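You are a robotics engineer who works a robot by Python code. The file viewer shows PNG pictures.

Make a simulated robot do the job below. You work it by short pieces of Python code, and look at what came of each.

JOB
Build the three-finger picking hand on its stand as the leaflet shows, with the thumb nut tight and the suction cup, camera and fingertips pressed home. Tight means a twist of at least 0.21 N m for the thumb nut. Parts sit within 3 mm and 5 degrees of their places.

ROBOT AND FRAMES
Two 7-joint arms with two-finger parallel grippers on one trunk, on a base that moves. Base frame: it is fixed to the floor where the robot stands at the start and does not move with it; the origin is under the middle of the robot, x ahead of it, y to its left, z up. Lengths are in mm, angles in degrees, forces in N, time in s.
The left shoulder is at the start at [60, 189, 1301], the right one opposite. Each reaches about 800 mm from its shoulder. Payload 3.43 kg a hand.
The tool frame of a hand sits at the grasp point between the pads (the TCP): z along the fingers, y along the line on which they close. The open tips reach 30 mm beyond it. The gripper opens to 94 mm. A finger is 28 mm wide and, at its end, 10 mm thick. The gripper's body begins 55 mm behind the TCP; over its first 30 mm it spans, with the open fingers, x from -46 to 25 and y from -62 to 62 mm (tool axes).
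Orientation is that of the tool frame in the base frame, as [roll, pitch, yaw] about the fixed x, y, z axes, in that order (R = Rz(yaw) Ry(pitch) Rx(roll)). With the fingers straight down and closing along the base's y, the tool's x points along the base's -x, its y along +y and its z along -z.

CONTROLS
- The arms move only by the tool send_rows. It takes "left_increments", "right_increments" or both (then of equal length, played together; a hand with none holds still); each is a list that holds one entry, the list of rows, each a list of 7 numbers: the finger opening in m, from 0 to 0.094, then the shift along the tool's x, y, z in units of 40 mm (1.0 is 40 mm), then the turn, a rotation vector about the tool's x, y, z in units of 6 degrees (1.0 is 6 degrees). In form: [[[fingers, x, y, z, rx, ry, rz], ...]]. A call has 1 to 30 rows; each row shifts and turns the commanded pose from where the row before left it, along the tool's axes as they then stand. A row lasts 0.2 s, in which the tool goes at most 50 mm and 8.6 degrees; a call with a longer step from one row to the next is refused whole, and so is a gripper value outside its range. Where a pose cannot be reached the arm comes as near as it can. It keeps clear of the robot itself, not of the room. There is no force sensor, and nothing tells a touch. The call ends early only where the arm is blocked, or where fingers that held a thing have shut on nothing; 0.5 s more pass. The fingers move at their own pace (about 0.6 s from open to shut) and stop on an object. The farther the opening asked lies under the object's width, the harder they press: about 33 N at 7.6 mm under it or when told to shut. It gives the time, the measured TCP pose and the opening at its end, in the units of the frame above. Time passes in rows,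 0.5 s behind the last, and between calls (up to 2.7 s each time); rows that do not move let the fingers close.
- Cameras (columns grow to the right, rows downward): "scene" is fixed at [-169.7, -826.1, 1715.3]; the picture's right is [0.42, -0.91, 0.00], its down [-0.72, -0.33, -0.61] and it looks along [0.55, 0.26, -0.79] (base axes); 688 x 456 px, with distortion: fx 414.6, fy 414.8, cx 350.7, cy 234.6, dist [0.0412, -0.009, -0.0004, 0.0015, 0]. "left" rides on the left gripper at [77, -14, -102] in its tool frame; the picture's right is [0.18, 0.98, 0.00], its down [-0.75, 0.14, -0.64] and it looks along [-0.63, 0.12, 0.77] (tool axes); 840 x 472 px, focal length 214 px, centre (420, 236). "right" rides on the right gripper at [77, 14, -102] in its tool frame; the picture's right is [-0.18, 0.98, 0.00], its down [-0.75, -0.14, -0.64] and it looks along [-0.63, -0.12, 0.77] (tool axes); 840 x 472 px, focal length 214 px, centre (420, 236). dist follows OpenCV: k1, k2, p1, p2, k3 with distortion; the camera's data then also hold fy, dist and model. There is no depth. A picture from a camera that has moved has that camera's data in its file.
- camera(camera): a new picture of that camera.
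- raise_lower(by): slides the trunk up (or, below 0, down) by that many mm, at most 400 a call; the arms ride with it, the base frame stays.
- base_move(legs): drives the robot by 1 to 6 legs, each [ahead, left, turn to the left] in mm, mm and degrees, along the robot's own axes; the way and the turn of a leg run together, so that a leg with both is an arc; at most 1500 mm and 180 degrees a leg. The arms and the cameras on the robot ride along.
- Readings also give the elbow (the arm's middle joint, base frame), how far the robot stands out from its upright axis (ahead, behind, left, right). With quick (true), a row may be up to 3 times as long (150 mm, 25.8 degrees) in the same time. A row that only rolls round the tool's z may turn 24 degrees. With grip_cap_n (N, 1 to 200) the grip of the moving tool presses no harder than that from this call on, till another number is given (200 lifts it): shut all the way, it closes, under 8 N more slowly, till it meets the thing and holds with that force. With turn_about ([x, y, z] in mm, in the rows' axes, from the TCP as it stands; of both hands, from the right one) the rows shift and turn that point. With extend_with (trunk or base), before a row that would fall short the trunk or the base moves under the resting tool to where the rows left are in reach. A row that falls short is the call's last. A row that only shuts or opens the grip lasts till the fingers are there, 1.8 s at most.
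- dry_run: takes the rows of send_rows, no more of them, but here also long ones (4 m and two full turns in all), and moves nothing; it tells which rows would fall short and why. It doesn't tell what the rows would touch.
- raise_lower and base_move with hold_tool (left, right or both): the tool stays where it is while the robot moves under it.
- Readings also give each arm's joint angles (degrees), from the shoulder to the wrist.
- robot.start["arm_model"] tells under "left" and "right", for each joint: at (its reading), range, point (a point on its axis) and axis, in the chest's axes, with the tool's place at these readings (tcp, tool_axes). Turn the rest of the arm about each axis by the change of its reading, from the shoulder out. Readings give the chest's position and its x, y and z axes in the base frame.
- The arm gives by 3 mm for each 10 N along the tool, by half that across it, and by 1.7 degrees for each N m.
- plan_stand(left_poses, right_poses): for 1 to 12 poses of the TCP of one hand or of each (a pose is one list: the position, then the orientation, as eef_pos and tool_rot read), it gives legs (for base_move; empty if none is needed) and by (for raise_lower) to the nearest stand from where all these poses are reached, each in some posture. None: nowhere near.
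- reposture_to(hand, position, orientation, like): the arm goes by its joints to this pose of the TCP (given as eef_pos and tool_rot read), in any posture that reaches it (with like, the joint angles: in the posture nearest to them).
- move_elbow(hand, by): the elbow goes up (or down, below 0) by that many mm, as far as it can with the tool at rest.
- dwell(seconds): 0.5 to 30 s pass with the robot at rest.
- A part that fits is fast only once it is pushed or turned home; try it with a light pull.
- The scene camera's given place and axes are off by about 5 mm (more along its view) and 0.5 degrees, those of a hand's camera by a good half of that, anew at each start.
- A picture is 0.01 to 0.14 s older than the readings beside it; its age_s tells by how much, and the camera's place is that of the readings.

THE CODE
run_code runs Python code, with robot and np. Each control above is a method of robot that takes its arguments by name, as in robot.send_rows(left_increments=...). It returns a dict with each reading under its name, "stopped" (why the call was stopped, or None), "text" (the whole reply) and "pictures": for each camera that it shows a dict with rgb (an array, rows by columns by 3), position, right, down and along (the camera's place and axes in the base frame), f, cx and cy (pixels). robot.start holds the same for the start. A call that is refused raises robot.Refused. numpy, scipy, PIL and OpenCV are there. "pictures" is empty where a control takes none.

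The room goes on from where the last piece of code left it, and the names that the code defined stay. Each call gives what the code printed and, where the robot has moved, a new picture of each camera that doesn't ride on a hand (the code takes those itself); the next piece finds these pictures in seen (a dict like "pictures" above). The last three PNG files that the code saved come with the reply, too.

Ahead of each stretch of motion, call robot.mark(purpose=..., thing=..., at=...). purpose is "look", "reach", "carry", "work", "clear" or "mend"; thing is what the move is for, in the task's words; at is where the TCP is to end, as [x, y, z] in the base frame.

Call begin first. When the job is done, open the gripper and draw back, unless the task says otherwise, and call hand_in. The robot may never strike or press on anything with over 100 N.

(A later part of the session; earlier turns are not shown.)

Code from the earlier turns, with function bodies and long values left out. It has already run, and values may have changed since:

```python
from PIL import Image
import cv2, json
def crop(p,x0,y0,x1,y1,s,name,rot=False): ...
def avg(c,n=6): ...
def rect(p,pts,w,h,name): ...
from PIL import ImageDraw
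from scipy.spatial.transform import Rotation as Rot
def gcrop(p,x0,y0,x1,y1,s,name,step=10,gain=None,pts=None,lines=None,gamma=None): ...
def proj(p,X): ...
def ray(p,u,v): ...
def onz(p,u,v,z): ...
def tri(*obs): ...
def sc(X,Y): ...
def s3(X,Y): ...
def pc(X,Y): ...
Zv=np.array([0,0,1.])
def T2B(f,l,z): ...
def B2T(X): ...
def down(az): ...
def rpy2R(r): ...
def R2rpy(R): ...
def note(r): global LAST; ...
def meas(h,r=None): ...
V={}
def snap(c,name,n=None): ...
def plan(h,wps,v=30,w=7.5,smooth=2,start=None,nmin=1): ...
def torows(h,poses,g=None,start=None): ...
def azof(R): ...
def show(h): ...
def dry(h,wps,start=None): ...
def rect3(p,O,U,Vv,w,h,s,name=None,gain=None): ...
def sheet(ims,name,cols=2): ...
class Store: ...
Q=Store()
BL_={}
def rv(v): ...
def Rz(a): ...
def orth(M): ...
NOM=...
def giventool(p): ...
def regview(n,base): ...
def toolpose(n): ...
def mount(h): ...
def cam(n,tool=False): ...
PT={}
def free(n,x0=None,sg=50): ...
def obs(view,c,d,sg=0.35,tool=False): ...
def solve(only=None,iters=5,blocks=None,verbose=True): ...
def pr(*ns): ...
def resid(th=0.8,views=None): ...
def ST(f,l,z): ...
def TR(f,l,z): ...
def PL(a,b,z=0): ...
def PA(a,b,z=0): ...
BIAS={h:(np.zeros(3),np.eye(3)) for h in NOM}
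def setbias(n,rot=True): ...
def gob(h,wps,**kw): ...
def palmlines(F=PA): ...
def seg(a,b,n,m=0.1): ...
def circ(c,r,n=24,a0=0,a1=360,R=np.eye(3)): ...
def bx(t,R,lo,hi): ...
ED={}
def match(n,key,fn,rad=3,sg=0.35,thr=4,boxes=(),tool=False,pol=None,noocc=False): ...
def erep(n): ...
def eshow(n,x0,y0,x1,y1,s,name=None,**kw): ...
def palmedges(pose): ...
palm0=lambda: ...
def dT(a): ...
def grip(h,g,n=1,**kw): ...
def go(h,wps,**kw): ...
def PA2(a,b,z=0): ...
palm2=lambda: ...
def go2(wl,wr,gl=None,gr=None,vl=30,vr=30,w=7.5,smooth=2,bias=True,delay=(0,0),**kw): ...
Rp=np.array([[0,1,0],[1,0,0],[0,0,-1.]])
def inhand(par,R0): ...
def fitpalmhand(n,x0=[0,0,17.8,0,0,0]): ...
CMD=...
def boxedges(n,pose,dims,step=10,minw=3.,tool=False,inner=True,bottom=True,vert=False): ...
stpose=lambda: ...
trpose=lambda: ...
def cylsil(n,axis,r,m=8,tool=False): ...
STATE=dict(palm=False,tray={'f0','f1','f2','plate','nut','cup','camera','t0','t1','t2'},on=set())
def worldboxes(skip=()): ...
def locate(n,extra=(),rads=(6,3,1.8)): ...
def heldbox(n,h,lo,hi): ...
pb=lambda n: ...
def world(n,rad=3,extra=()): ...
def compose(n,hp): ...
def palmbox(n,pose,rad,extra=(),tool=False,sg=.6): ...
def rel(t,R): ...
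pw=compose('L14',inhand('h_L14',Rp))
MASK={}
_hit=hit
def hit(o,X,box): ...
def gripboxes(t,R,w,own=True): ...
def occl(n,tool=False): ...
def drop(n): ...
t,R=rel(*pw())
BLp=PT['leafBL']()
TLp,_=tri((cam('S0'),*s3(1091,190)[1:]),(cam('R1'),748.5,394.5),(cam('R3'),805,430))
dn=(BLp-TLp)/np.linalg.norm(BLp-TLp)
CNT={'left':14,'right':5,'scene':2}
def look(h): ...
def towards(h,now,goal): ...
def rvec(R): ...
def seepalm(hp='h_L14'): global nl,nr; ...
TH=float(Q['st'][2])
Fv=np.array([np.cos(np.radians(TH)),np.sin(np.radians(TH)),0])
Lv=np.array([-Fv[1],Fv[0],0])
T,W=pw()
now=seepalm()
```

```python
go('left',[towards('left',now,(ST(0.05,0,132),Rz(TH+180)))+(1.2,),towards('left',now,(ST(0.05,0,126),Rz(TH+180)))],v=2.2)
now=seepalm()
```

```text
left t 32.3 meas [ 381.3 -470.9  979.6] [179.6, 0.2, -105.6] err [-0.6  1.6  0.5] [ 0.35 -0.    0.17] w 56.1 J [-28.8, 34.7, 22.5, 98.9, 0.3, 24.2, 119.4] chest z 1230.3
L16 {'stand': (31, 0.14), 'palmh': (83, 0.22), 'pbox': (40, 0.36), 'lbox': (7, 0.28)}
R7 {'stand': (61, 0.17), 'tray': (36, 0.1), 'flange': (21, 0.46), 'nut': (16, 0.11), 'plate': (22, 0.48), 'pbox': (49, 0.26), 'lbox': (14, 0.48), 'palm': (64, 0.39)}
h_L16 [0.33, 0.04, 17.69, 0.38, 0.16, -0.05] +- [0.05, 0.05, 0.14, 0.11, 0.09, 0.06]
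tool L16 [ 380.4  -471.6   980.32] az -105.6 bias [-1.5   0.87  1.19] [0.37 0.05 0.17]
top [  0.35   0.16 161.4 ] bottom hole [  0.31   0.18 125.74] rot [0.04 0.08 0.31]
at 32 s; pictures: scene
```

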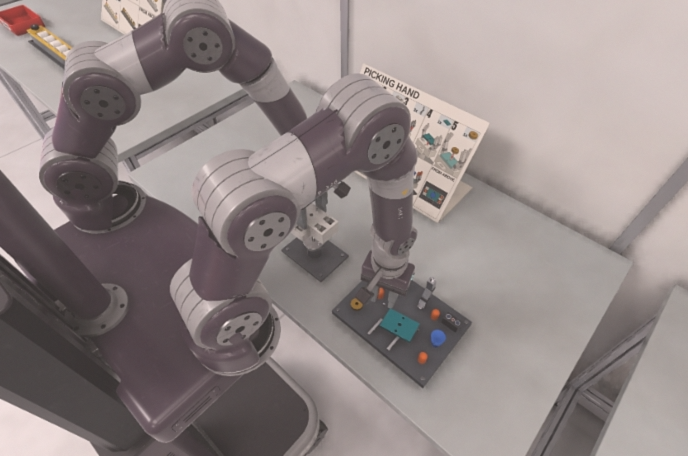

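```python
go('left',[towards('left',now,(ST(0,0,71),Rz(TH+180.1)))],v=8)
now=seepalm()
sheet([eshow(nr,520,140,840,380,3.5),eshow(nl,340,60,520,290,3.5)],'a.png')
```

```text
left t 34.4 meas [ 381.  -470.5  924.9] [179.9, -0.2, -105.7] err [-0.5  2.   0.5] [-0.05 -0.12  0.28] w 56.1 J [-28.7, 42.2, 25.2, 94.8, 0.8, 17.7, 118.8] chest z 1230.3
L17 {'stand': (27, 0.14), 'palmh': (83, 0.43), 'pbox': (40, 0.21), 'lbox': (8, 0.23)}
R8 {'stand': (56, 0.18), 'tray': (36, 0.11), 'nut': (16, 0.13), 'plate': (22, 0.49), 'pbox': (39, 0.26), 'lbox': (18, 0.4), 'palm': (64, 0.47)}
h_L17 [0.33, -0.05, 17.82, 0.23, 0.34, 0.02] +- [0.05, 0.05, 0.14, 0.14, 0.1, 0.06]
tool L17 [ 379.91 -471.54  925.43] az -105.63 bias [-1.58  0.97  1.03] [ 0.09 -0.04  0.35]
top [  0.04  -0.01 106.38] bottom hole [ 0.05 -0.27 70.72] rot [-0.42 -0.02  0.22]
at 34 s; pictures: scene, a.png
```

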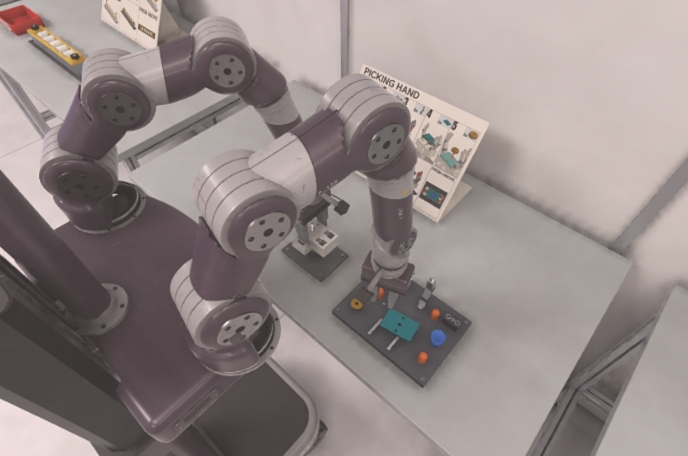

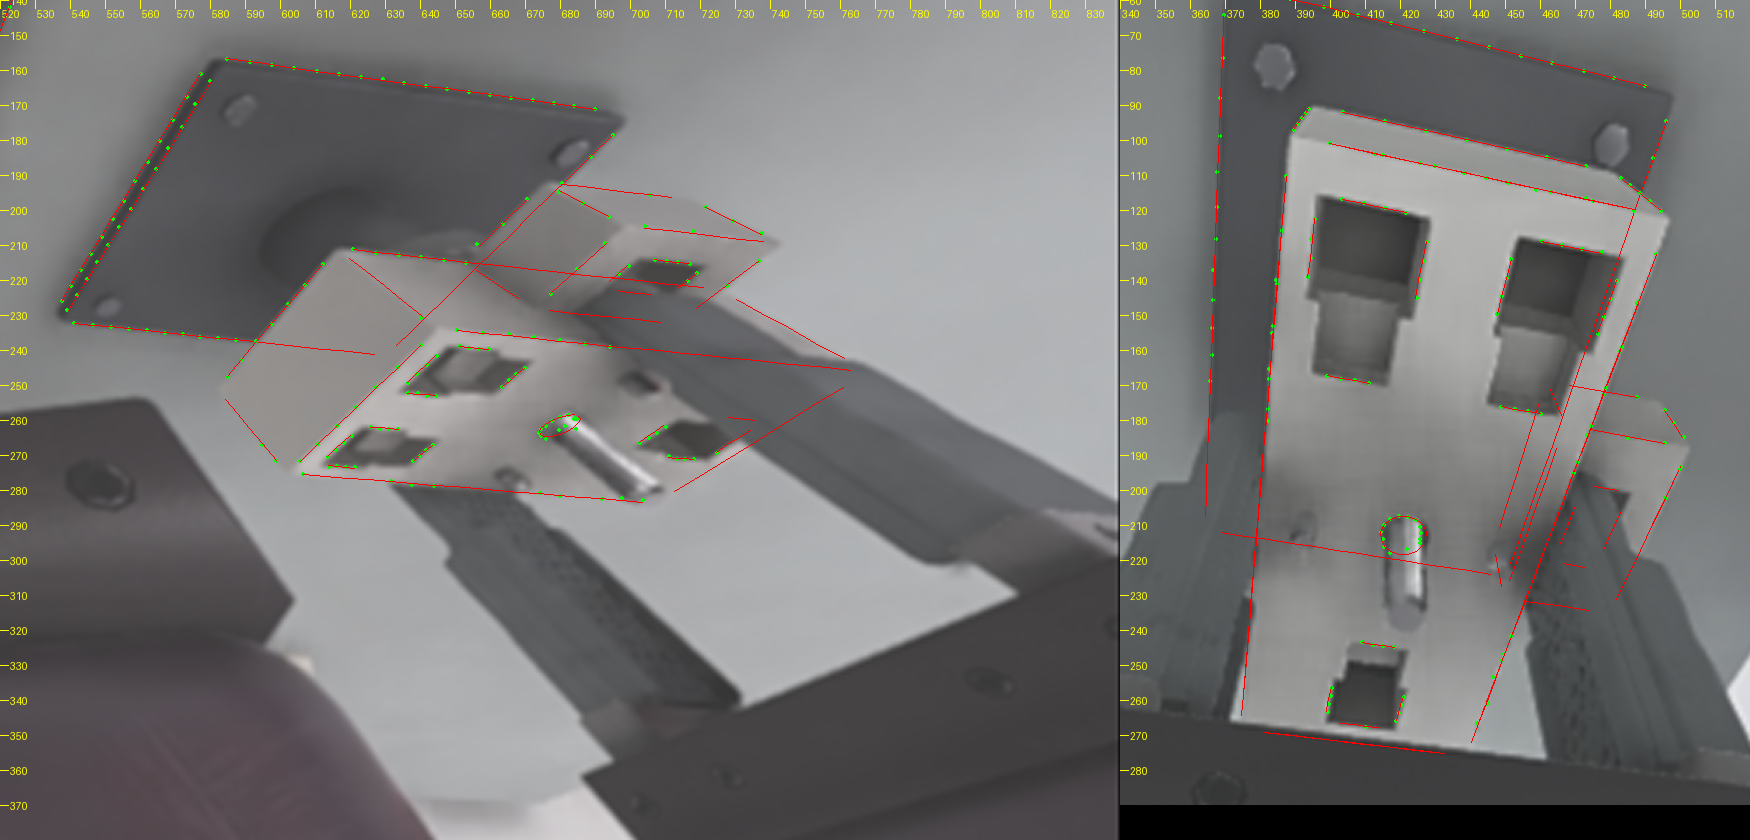

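```python
go('left',[towards('left',now,(ST(0,0,57.7),Rz(TH+180)))],v=3)
now=seepalm()
sheet([eshow(nr,520,140,840,380,3.5),eshow(nl,340,60,520,290,3.5)],'a.png')
```

```text
left t 35.8 meas [ 380.8 -471.7  914.5] [180.0, 0.1, -106.2] err [-0.6  0.9  3.1] [-0.2  -0.2   0.01] w 56.1 J [-28.9, 44.1, 25.5, 93.4, 0.0, 17.0, 119.2] chest z 1230.4
L18 {'stand': (27, 0.17), 'palmh': (81, 0.39), 'pbox': (40, 0.23), 'lbox': (8, 0.22)}
R9 {'stand': (54, 0.19), 'tray': (36, 0.12), 'nut': (16, 0.14), 'plate': (22, 0.48), 'pbox': (38, 0.18), 'lbox': (17, 0.36), 'palm': (65, 0.27)}
h_L18 [0.33, 0.01, 17.84, 0.26, 0.24, 0.0] +- [0.05, 0.05, 0.15, 0.15, 0.11, 0.06]
tool L18 [ 379.74 -471.78  913.99] az -106.08 bias [-1.69  0.84  2.6 ] [-0.07 -0.06  0.13]
top [-0.12 -0.21 94.92] bottom hole [-0.06 -0.24 59.25] rot [-0.05 -0.09 -0.21]
at 36 s; pictures: scene, a.png
```

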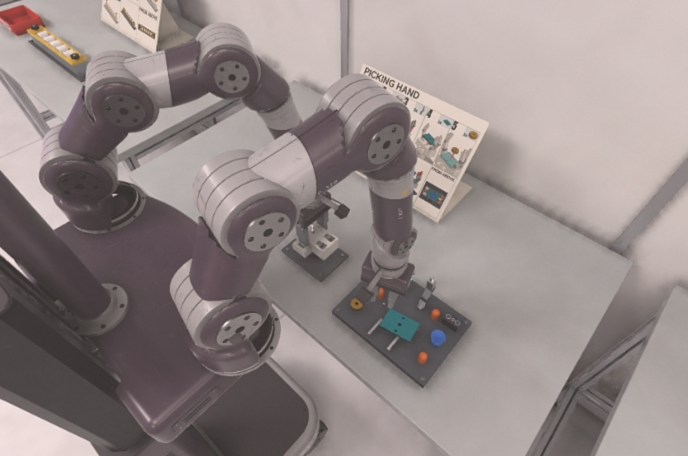

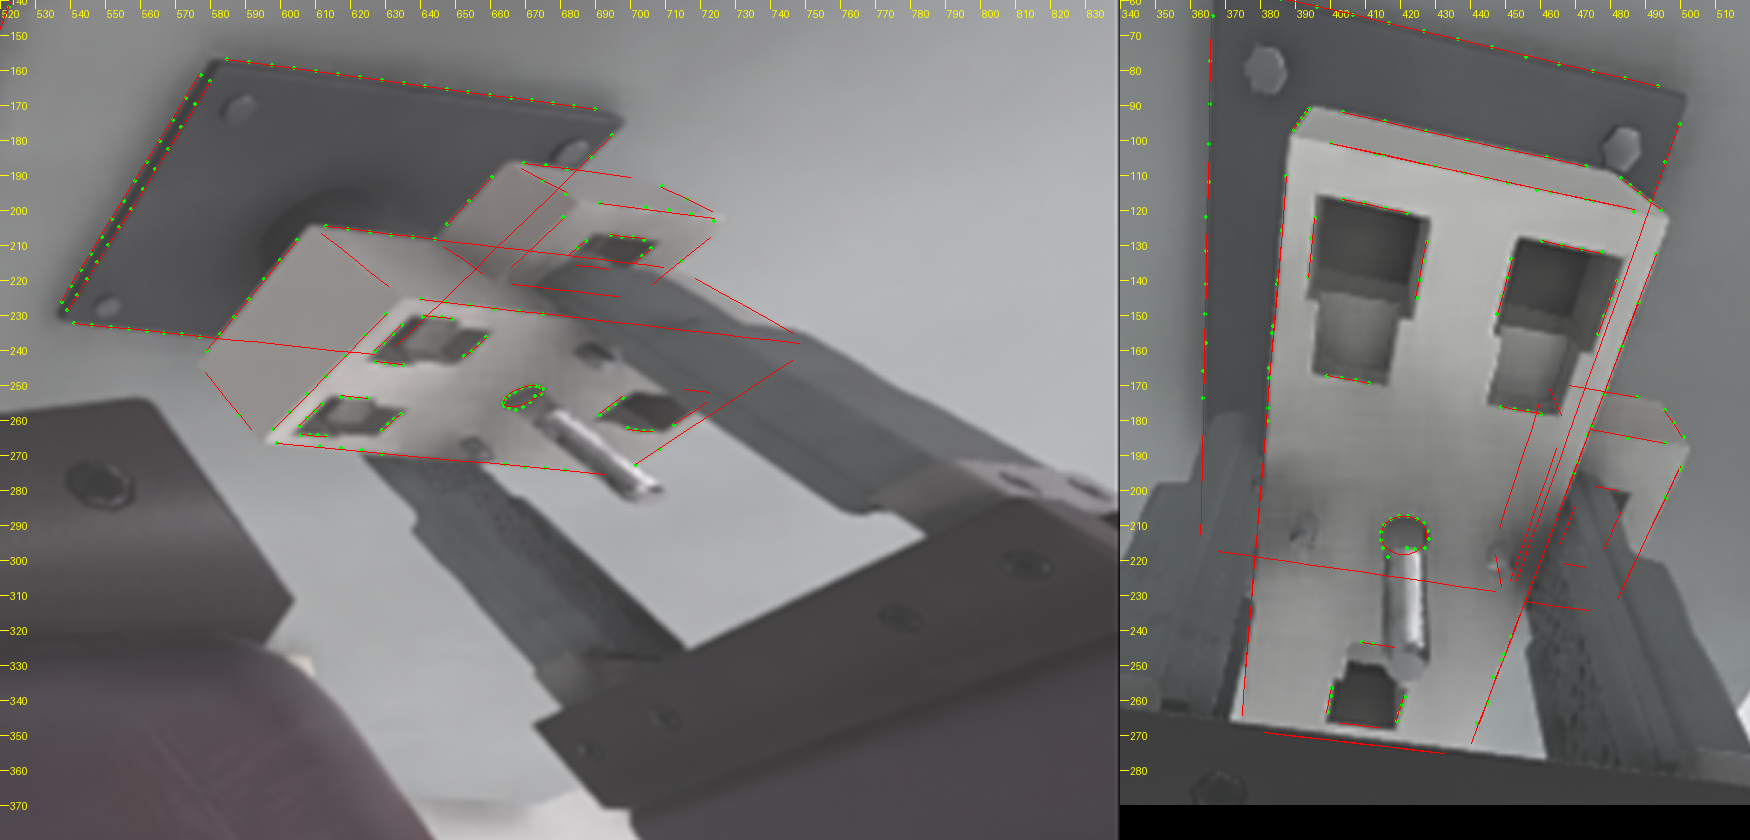

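```python
def camfor(h,t,R):
    mt,mR=mount(h); W=R@mR; return dict(position=t+R@mt,right=W[:,0],down=W[:,1],along=W[:,2],f=214,cx=420,cy=236)
def aim(h,C,target,uv):
    mt,mR=mount(h); d=mR@np.array([(uv[0]-420)/214,(uv[1]-236)/214,1]); d/=np.linalg.norm(d); e=target-C; e/=np.linalg.norm(e)
    R=Rot.align_vectors([e,-Zv],[d,[0,0,1]],weights=[1000,1])[0].as_matrix(); return C-R@mt,R
for bear,dist,z,uv in ((118,215,200,(170,200)),(118,215,200,(170,240)),(118,230,200,(150,220))):
    C=ST(dist*np.cos(np.radians(bear)),dist*np.sin(np.radians(bear)),z)
    t,R=aim('left',C,ST(0,0,135),uv); o=ST(0,0,0)
    print('tcp',B2T(t-o),'tip',B2T(t+R@[-14,-15,30]-o),'body',B2T(t+R@[-46,-50,-55]-o),'wrist',B2T(t-205*R[:,2]-o),'z',B2T(R[:,2]),'x',B2T(R[:,0]))
    c=camfor('left',t,R)
    print({k:proj(c,ST(*q)).round().tolist() for k,q in dict(A=(15,-48,95),C=(0,48,95),slot=(-41,0,81),pegA=(15,-55,215),pegB=(-15,-55,215),pegC=(0,55,215),NL=(-54,74,6),FL=(54,74,6),NR=(-54,-74,6),tray=(0,-290,15)).items()})
    dry('left',[(ST(0,0,200),dT(270)),(t,R)])
sheet([gcrop(cam('L13'),60,195,200,300,7,None,gain='auto'),gcrop(cam('L8'),40,300,150,415,7,None,gain='auto'),gcrop(cam('L4'),150,320,225,420,8,None,gain='auto'),gcrop(cam('L2'),225,90,300,155,12,None,gain='auto')],'a.png')
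```

```text
tcp [ -6.42 170.61 110.29] tip [  9.83 146.88  88.07] body [ 24.49 134.08 183.44] wrist [-36.32 226.85 305.14] z [ 0.15 -0.27 -0.95] x [-0.98  0.08 -0.17]
{'A': [188.0, 175.0], 'C': [273.0, 183.0], 'slot': [203.0, 108.0], 'pegA': [-52.0, 289.0], 'pegB': [-164.0, 254.0], 'pegC': [66.0, 350.0], 'NL': [349.0, 78.0], 'FL': [365.0, 186.0], 'NR': [206.0, 56.0], 'tray': [88.0, 91.0]}
every row is in reach
tcp [ -9.87 169.86 106.94] tip [  3.73 146.79  82.37] body [ 18.29 124.12 175.9 ] wrist [-31.71 210.93 306.59] z [ 0.11 -0.2  -0.97] x [-0.97  0.19 -0.15]
{'A': [186.0, 213.0], 'C': [270.0, 210.0], 'slot': [195.0, 147.0], 'pegA': [-45.0, 357.0], 'pegB': [-158.0, 336.0], 'pegC': [77.0, 405.0], 'NL': [333.0, 100.0], 'FL': [361.0, 202.0], 'NR': [193.0, 97.0], 'tray': [82.0, 145.0]}
every row is in reach
tcp [-15.59 186.44 107.59] tip [ -0.25 163.52  83.92] body [ 15.92 145.73 178.24] wrist [-40.64 233.56 305.53] z [ 0.12 -0.23 -0.97] x [-0.98  0.11 -0.15]
{'A': [169.0, 193.0], 'C': [254.0, 198.0], 'slot': [182.0, 130.0], 'pegA': [-78.0, 320.0], 'pegB': [-194.0, 291.0], 'pegC': [44.0, 372.0], 'NL': [325.0, 95.0], 'FL': [349.0, 196.0], 'NR': [185.0, 77.0], 'tray': [66.0, 114.0]}
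every row is in reach
at 36 s; pictures: scene, a.png
```

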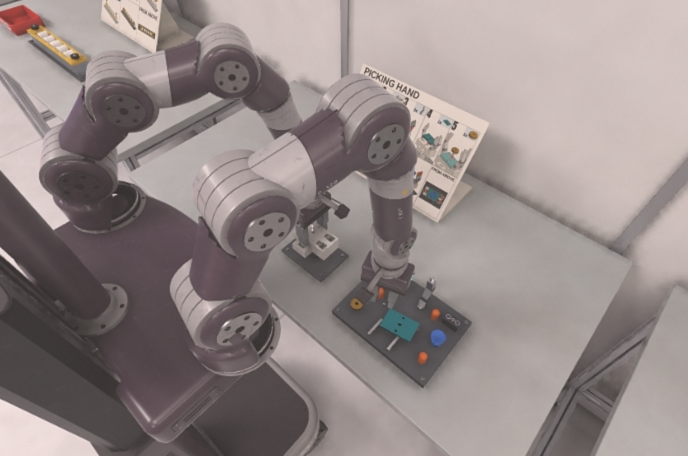

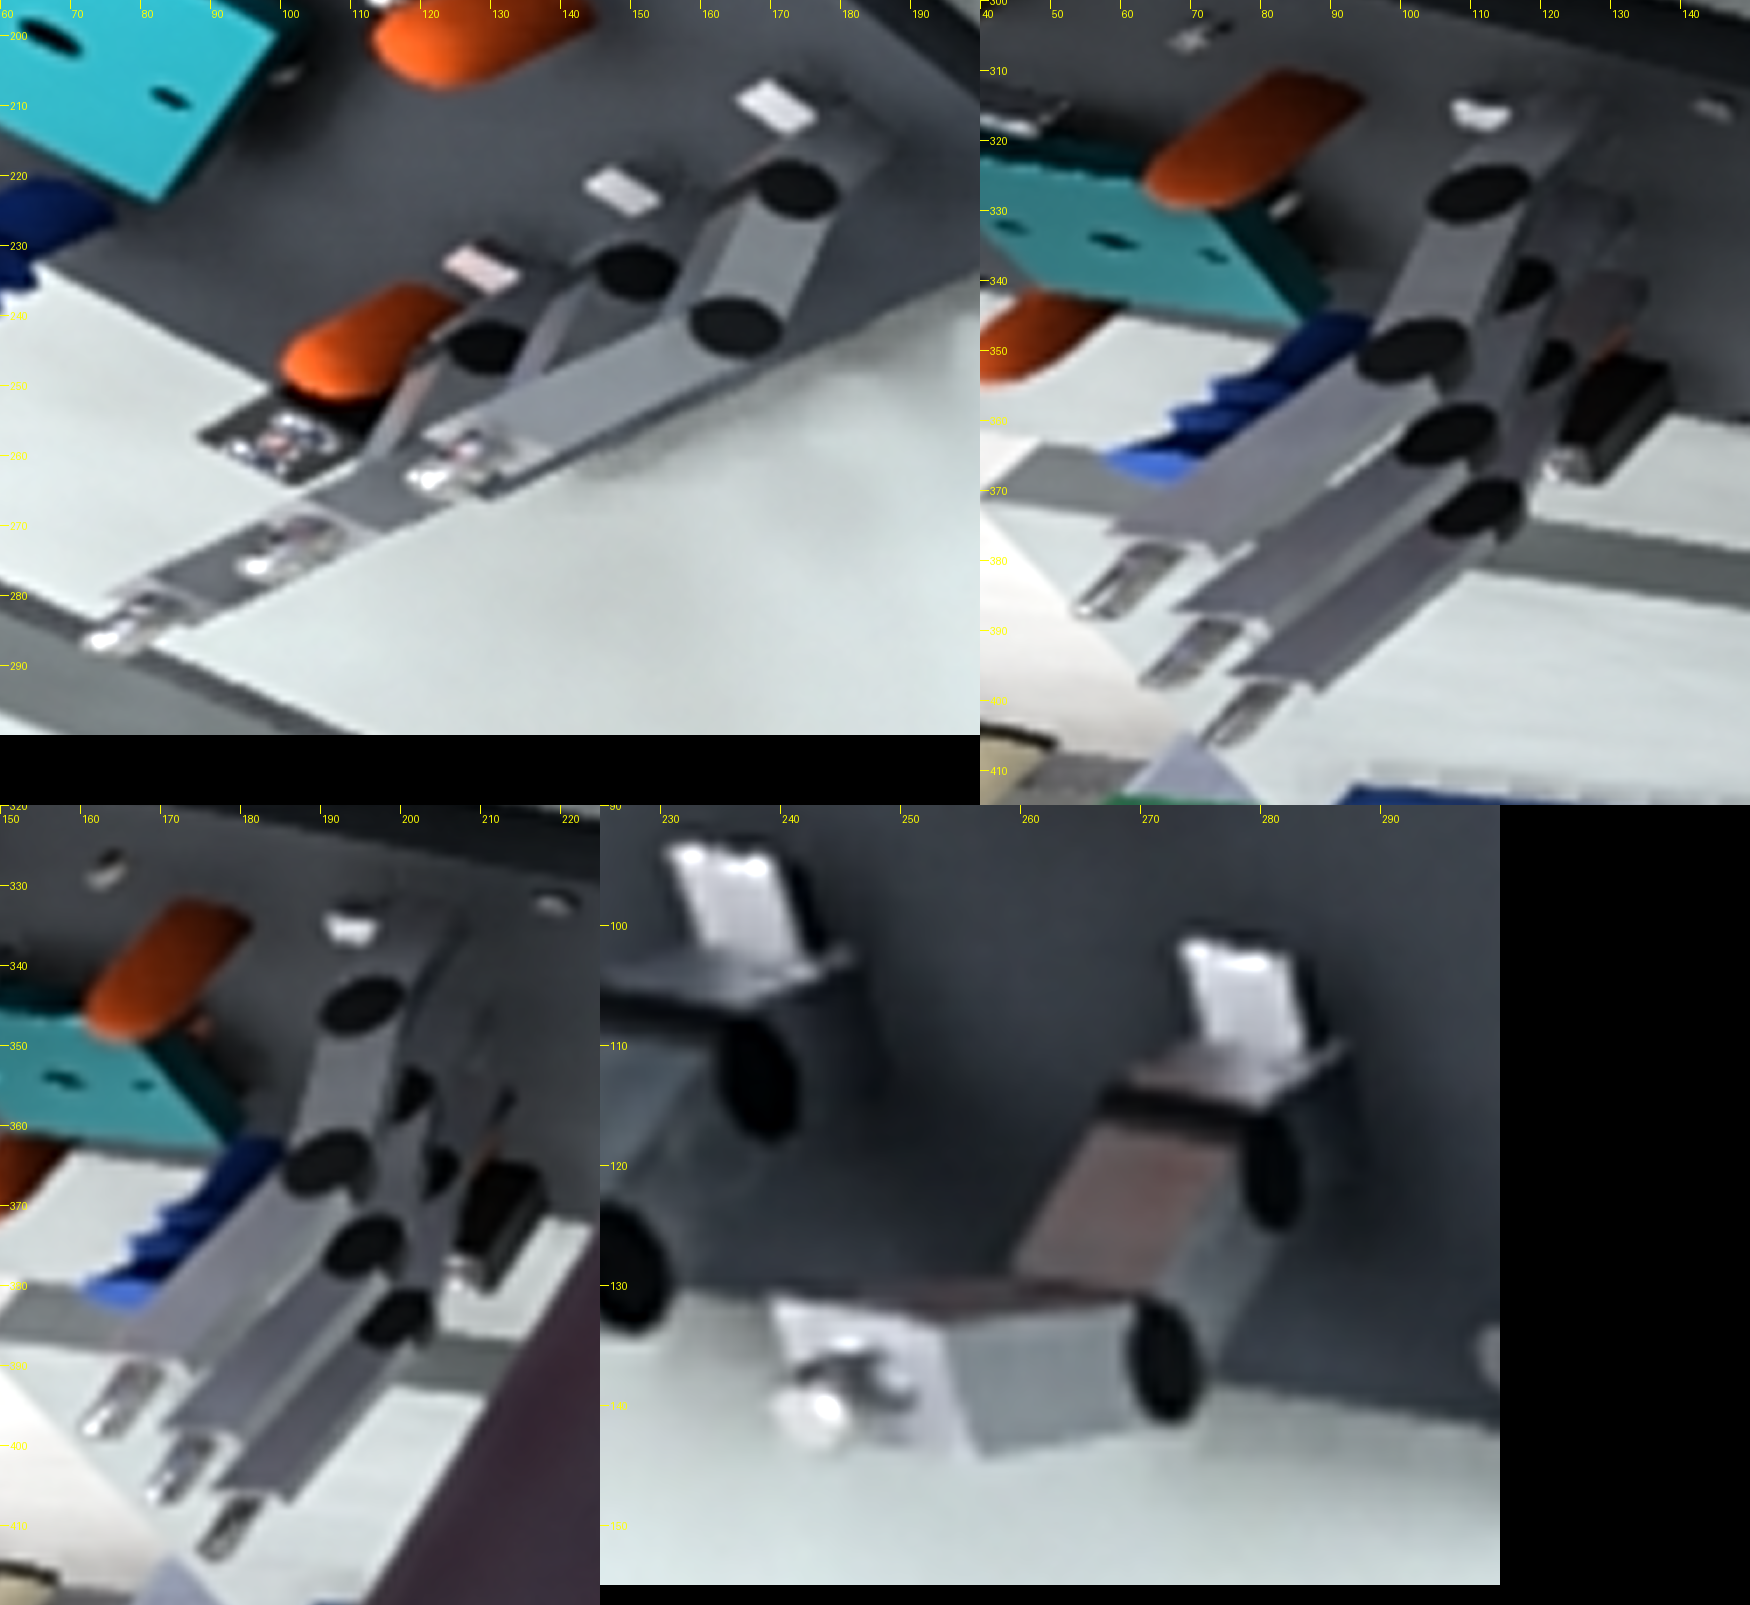

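```python
def ortho(n,O,U,W,a0,a1,b0,b1,s,step=10,gain='auto',lines=None,tool=False,gamma=None):
    """plane O+a*U+b*W ; a to the right, b upward"""
    c=cam(n,tool) if isinstance(n,str) else n
    im=rect3(c,np.asarray(O)+a0*np.asarray(U)+b1*np.asarray(W),U,-np.asarray(W),a1-a0,b1-b0,s,gain=gain)
    if gamma: im=Image.fromarray((255*(np.array(im)/255.)**gamma).astype(np.uint8))
    d=ImageDraw.Draw(im)
    for a in range(int(np.ceil(a0/step))*step,int(a1),step):
        d.text(((a-a0)*s+2,2),str(a),fill=(255,255,0))
        for b in range(int(np.ceil(b0/step))*step,int(b1),step):
            X,Y=(a-a0)*s,(b1-b)*s; d.line([(X-2,Y),(X+2,Y)],fill=(0,255,0)); d.line([(X,Y-2),(X,Y+2)],fill=(0,255,0))
    for b in range(int(np.ceil(b0/step))*step,int(b1),step): d.text((2,(b1-b)*s-5),str(b),fill=(255,255,0))
    if lines is not None:
        N_=np.cross(U,W); o=c['position']
        for L in lines:
            L=np.array(L); D=L-o; X=o+D*(((np.asarray(O)-o)@N_)/(D@N_))[:,None]-O
            d.line([((x@U-a0)*s,(b1-x@W)*s) for x in X],fill=(255,0,0))
    return im
def trl(X): return Rz(Q['tr'][2]).T@(np.asarray(X)-TR(0,0,0))
for k in ('dL0','dU0','dL1','dU1','dL2','dU2','nut','lensM','plC'): print(k,trl(PT[k]()))
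def T3(*o): X,e=tri(*[(cam(n),u,v) for n,u,v in o]); return trl(X),e
print('peg0',T3(('L13',60+428/7,195+480/7),('L2',225+215/12,90+612/12),('L4',150+98/8,320+625/8),('L8',40+112/7,300+612/7)))
print('top front left',T3(('L13',60+466/7,195+408/7),('L2',225+342/12,90+515/12),('L8',40+125/7,300+530/7)))
print('top back left',T3(('L13',60+540/7,195+463/7),('L2',225+382/12,90+655/12),('L8',40+232/7,300+545/7)))
print('top front right',T3(('L13',60+420/7,195+433/7),('L2',225+170/12,90+493/12)))
print('toe front left',T3(('L13',60+768/7,195+78/7),('L2',225+686/12,90+145/12)))
print('toe front right',T3(('L13',60+736/7,195+100/7),('L2',225+578/12,90+130/12)))
print('toe back left',T3(('L13',60+817/7,195+116/7),('L2',225+708/12,90+250/12)))
l0=trl(PT['dL0']())[1]-.4
sheet([ortho(n,TR(0,l0,0),Fv,Lv,35,95,0,130,7,gamma=.7) for n in ('L13','L8','L4','L0')],'a.png',4)
```

```text
dL0 [ 62.67 108.32  40.59]
dU0 [ 77.48 108.19  73.03]
dL1 [62.86 48.79 41.28]
dU1 [77.58 48.19 72.86]
dL2 [ 62.74 -11.29  40.83]
dU2 [ 77.34 -11.83  72.59]
nut [-51.44  96.87  29.22]
lensM [  60.22 -100.08   41.17]
plC [-26.87 -13.04  30.52]
peg0 (array([ 70.76, 100.26, 122.47]), [[0.4, 0.8], [-0.1, -0.4], [-0.1, -0.1], [-0.2, -0.3]])
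top front left (array([ 63.45, 108.05, 111.37]), [[0.7, -0.1], [-0.5, 0.3], [-0.7, -0.2]])
top back left (array([ 77.98, 107.41, 111.77]), [[2.0, -0.6], [-1.1, 0.4], [-1.7, 0.2]])
top front right (array([ 63.47,  92.26, 111.97]), [[0.0, 0.1], [0.0, -0.1]])
toe front left (array([ 41.79, 105.63,  21.37]), [[-0.1, -0.2], [-0.0, 0.2]])
toe front right (array([42.47, 92.63, 21.37]), [[-0.1, -0.2], [-0.0, 0.2]])
toe back left (array([ 53.07, 106.56,  22.37]), [[-0.0, -0.0], [-0.0, 0.0]])
at 36 s; pictures: a.png
```

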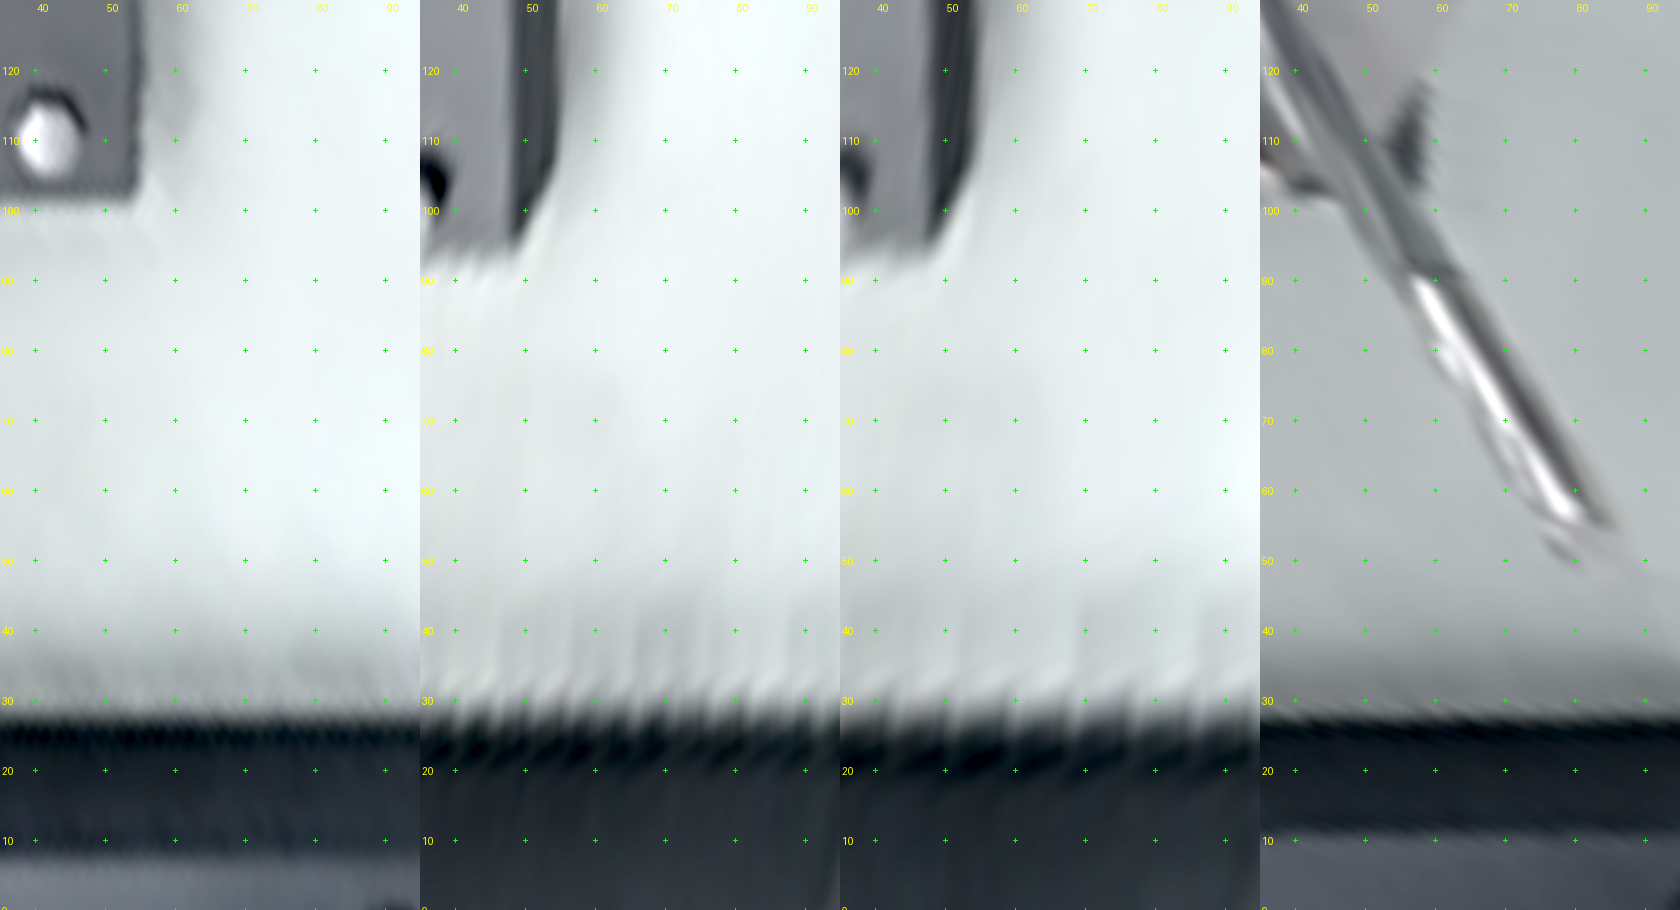

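```python
sheet([ortho(n,TR(0,l0,0),Fv,Zv,35,95,0,130,7,gamma=.7) for n in ('L13','L8','L4','L0')],'a.png',4)
for bear,dist,z,uv in ((118,255,205,(230,180)),(118,255,205,(235,200)),(115,260,215,(230,170))):
    C=ST(dist*np.cos(np.radians(bear)),dist*np.sin(np.radians(bear)),z)
    t,R=aim('left',C,ST(0,0,135),uv); o=ST(0,0,0)
    print('tcp',B2T(t-o),'tip',B2T(t+R@[-14,-15,30]-o),'body',B2T(t+R@[-46,-50,-55]-o),'wrist',B2T(t-205*R[:,2]-o),'z',B2T(R[:,2]),'x',B2T(R[:,0]))
    c=camfor('left',t,R)
    print({k:proj(c,ST(*q)).round().tolist() for k,q in dict(A=(15,-48,95),C=(0,48,95),slot=(-41,0,81),pegA=(15,-55,215),pegB=(-15,-55,215),pegC=(0,55,215),NL=(-54,74,6),FL=(54,74,6),NR=(-54,-74,6),tray=(0,-290,15)).items()})
```

```text
tcp [-17.99 189.28 129.38] tip [ -0.85 161.89 112.73] body [  3.83 163.29 209.94] wrist [-63.87 275.55 309.6 ] z [ 0.22 -0.42 -0.88] x [-0.95  0.09 -0.28]
{'A': [243.0, 159.0], 'C': [302.0, 168.0], 'slot': [252.0, 107.0], 'pegA': [110.0, 233.0], 'pegB': [61.0, 207.0], 'pegC': [171.0, 275.0], 'NL': [365.0, 74.0], 'FL': [382.0, 171.0], 'NR': [256.0, 58.0], 'tray': [177.0, 89.0]}
tcp [-19.57 186.36 128.72] tip [ -4.06 158.76 110.87] body [ -0.66 154.94 208.07] wrist [-62.1  266.34 312.62] z [ 0.21 -0.39 -0.9 ] x [-0.94  0.16 -0.29]
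{'A': [246.0, 179.0], 'C': [303.0, 183.0], 'slot': [251.0, 128.0], 'pegA': [124.0, 261.0], 'pegB': [77.0, 239.0], 'pegC': [185.0, 297.0], 'NL': [358.0, 86.0], 'FL': [382.0, 179.0], 'NR': [252.0, 80.0], 'tray': [179.0, 117.0]}
tcp [-10.34 197.43 137.65] tip [  5.88 169.66 120.72] body [ 12.29 170.99 217.83] wrist [-51.08 284.8  318.57] z [ 0.2  -0.43 -0.88] x [-0.96  0.11 -0.27]
{'A': [244.0, 153.0], 'C': [300.0, 159.0], 'slot': [252.0, 99.0], 'pegA': [112.0, 221.0], 'pegB': [65.0, 193.0], 'pegC': [169.0, 256.0], 'NL': [362.0, 67.0], 'FL': [381.0, 166.0], 'NR': [258.0, 56.0], 'tray': [182.0, 90.0]}
at 36 s; pictures: a.png
```

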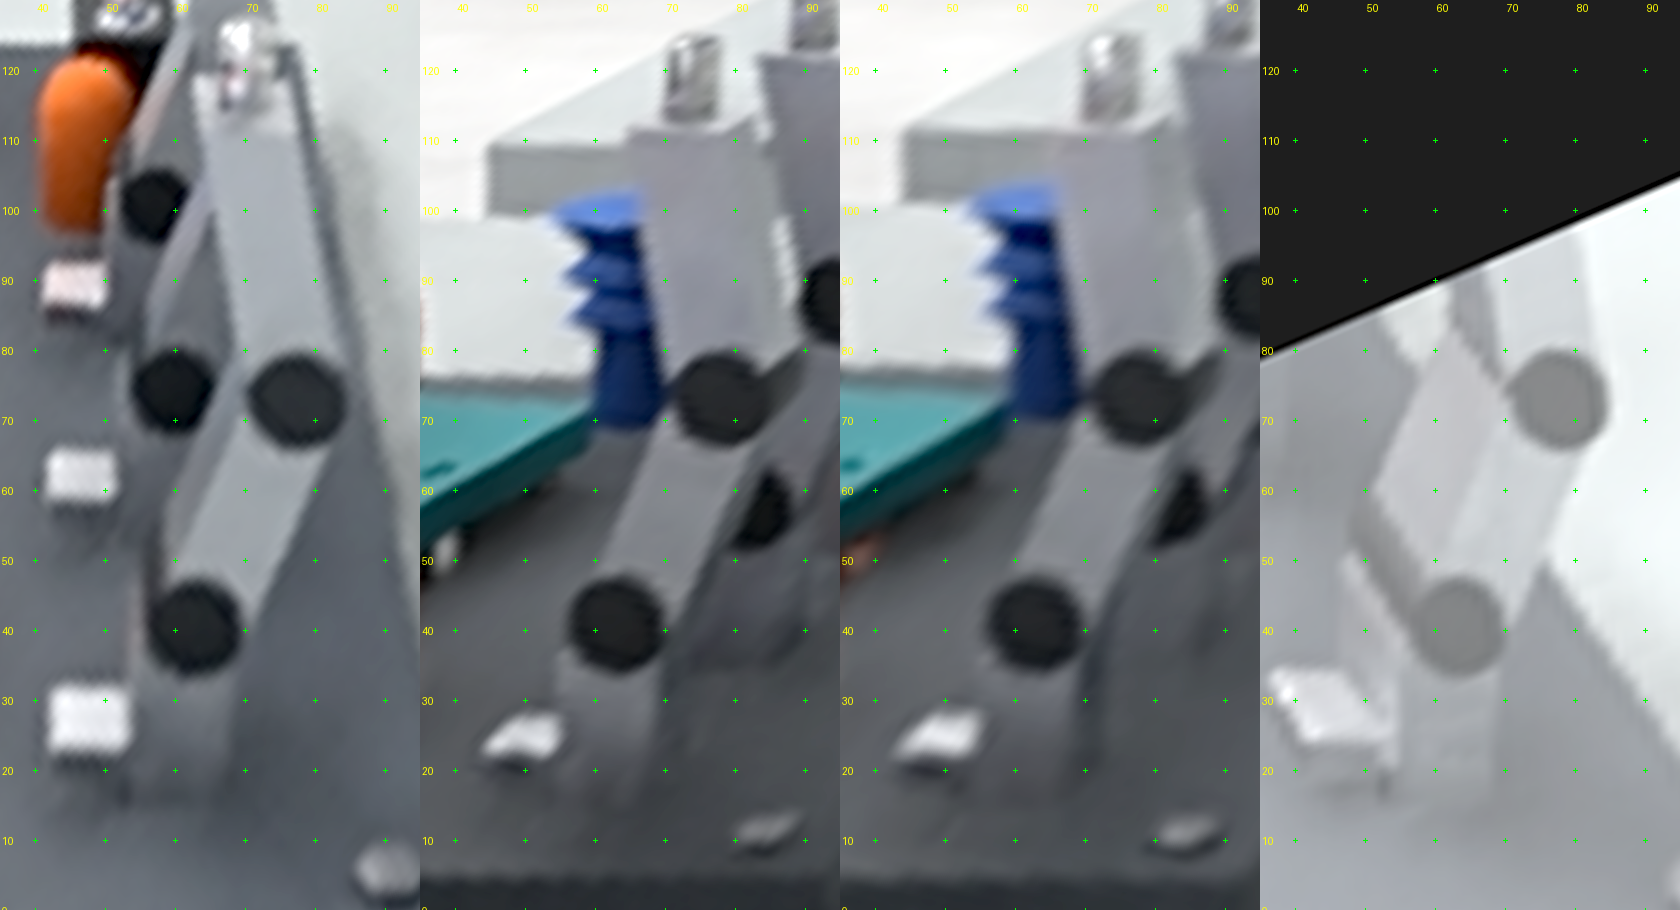

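```python
C=ST(255*np.cos(np.radians(118)),255*np.sin(np.radians(118)),205)
parkL=aim('left',C,ST(0,0,135),(230,180))
for i in range(3): Q.add(f'ft{i}',[61,100.2-60*i,21.5,0,0,0],np.array([1,1,.3,.4,.4,1]))
def ftray(i):
    def f():
        q=Q[f'ft{i}']; return TR(*q[:3]),Rz(Q['tr'][2])@rv(q[3:])
    return f
LEAN=10.
def fgrasp(pose,sx,back=0):
    t,R=pose; a=np.radians(LEAN); z=np.array([np.sin(a),0,-np.cos(a)]); x=np.array([0,sx,0.])
    return t+R@(np.array([FTOP[0],0,FTOP[1]])-(12+back)*z),R@np.array([x,np.cross(z,x),z]).T
FTOP=[9.7,90]
setbias(nr); BIAS['left']=(np.array([-1.6,.9,1.2]),np.eye(3))
robot.mark(purpose='clear',thing='palm of the picking hand',at=parkL[0].tolist())
grip('left',0.070,2)
g0=fgrasp(ftray(0)(),-1,48)
go2([(ST(0,0,150),dT(270),14),(ST(0,40,180),dT(262)),(ST(-10,140,165),dT(215)),parkL],[(g0[0]+T2B(-50,-30,10),dT(243)),g0],gr=0.036,vl=22,vr=22,delay=(0,6))
STATE['palm']=True
nl=look('left'); nr=look('right')
gcrop(V[nl],0,0,840,472,2,'a.png',step=50); gcrop(V[nr],0,0,840,472,2,'b.png',step=50)
```

```text
tool R9 [ 265.7  -709.83  950.06] az -178.17 bias [-0.12  1.15 -1.81] [-0.02 -0.03 -0.39]
left t 36.6 meas [ 380.2 -470.5  913.3] [179.9, 0.1, -106.2] err [-1.2  2.1  1.9] [-0.18 -0.11  0.01] w 70.0 J [-28.8, 44.2, 25.5, 93.4, 0.0, 17.0, 119.2] chest z 1230.3
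left t 41.8 meas [ 413.4 -284.5  929.4] [-156.5, 16.9, 158.9] err [-2.4  1.3 -0. ] [-0.12 -0.35 -0.05] w 70.0 J [18.4, -1.6, 91.9, 69.3, 65.1, 31.3, -86.5] chest z 1228.6
right t 41.8 meas [ 385.3 -671.9  970.5] [-170.1, -0.1, -105.7] err [-0.7 -0.1 -3.1] [-0.09  0.09 -0.21] w 35.9 J [-0.2, 31.4, 27.7, 100.6, 0.4, 10.2, -91.1] chest z 1228.6
at 42 s; pictures: scene, a.png, b.png
```

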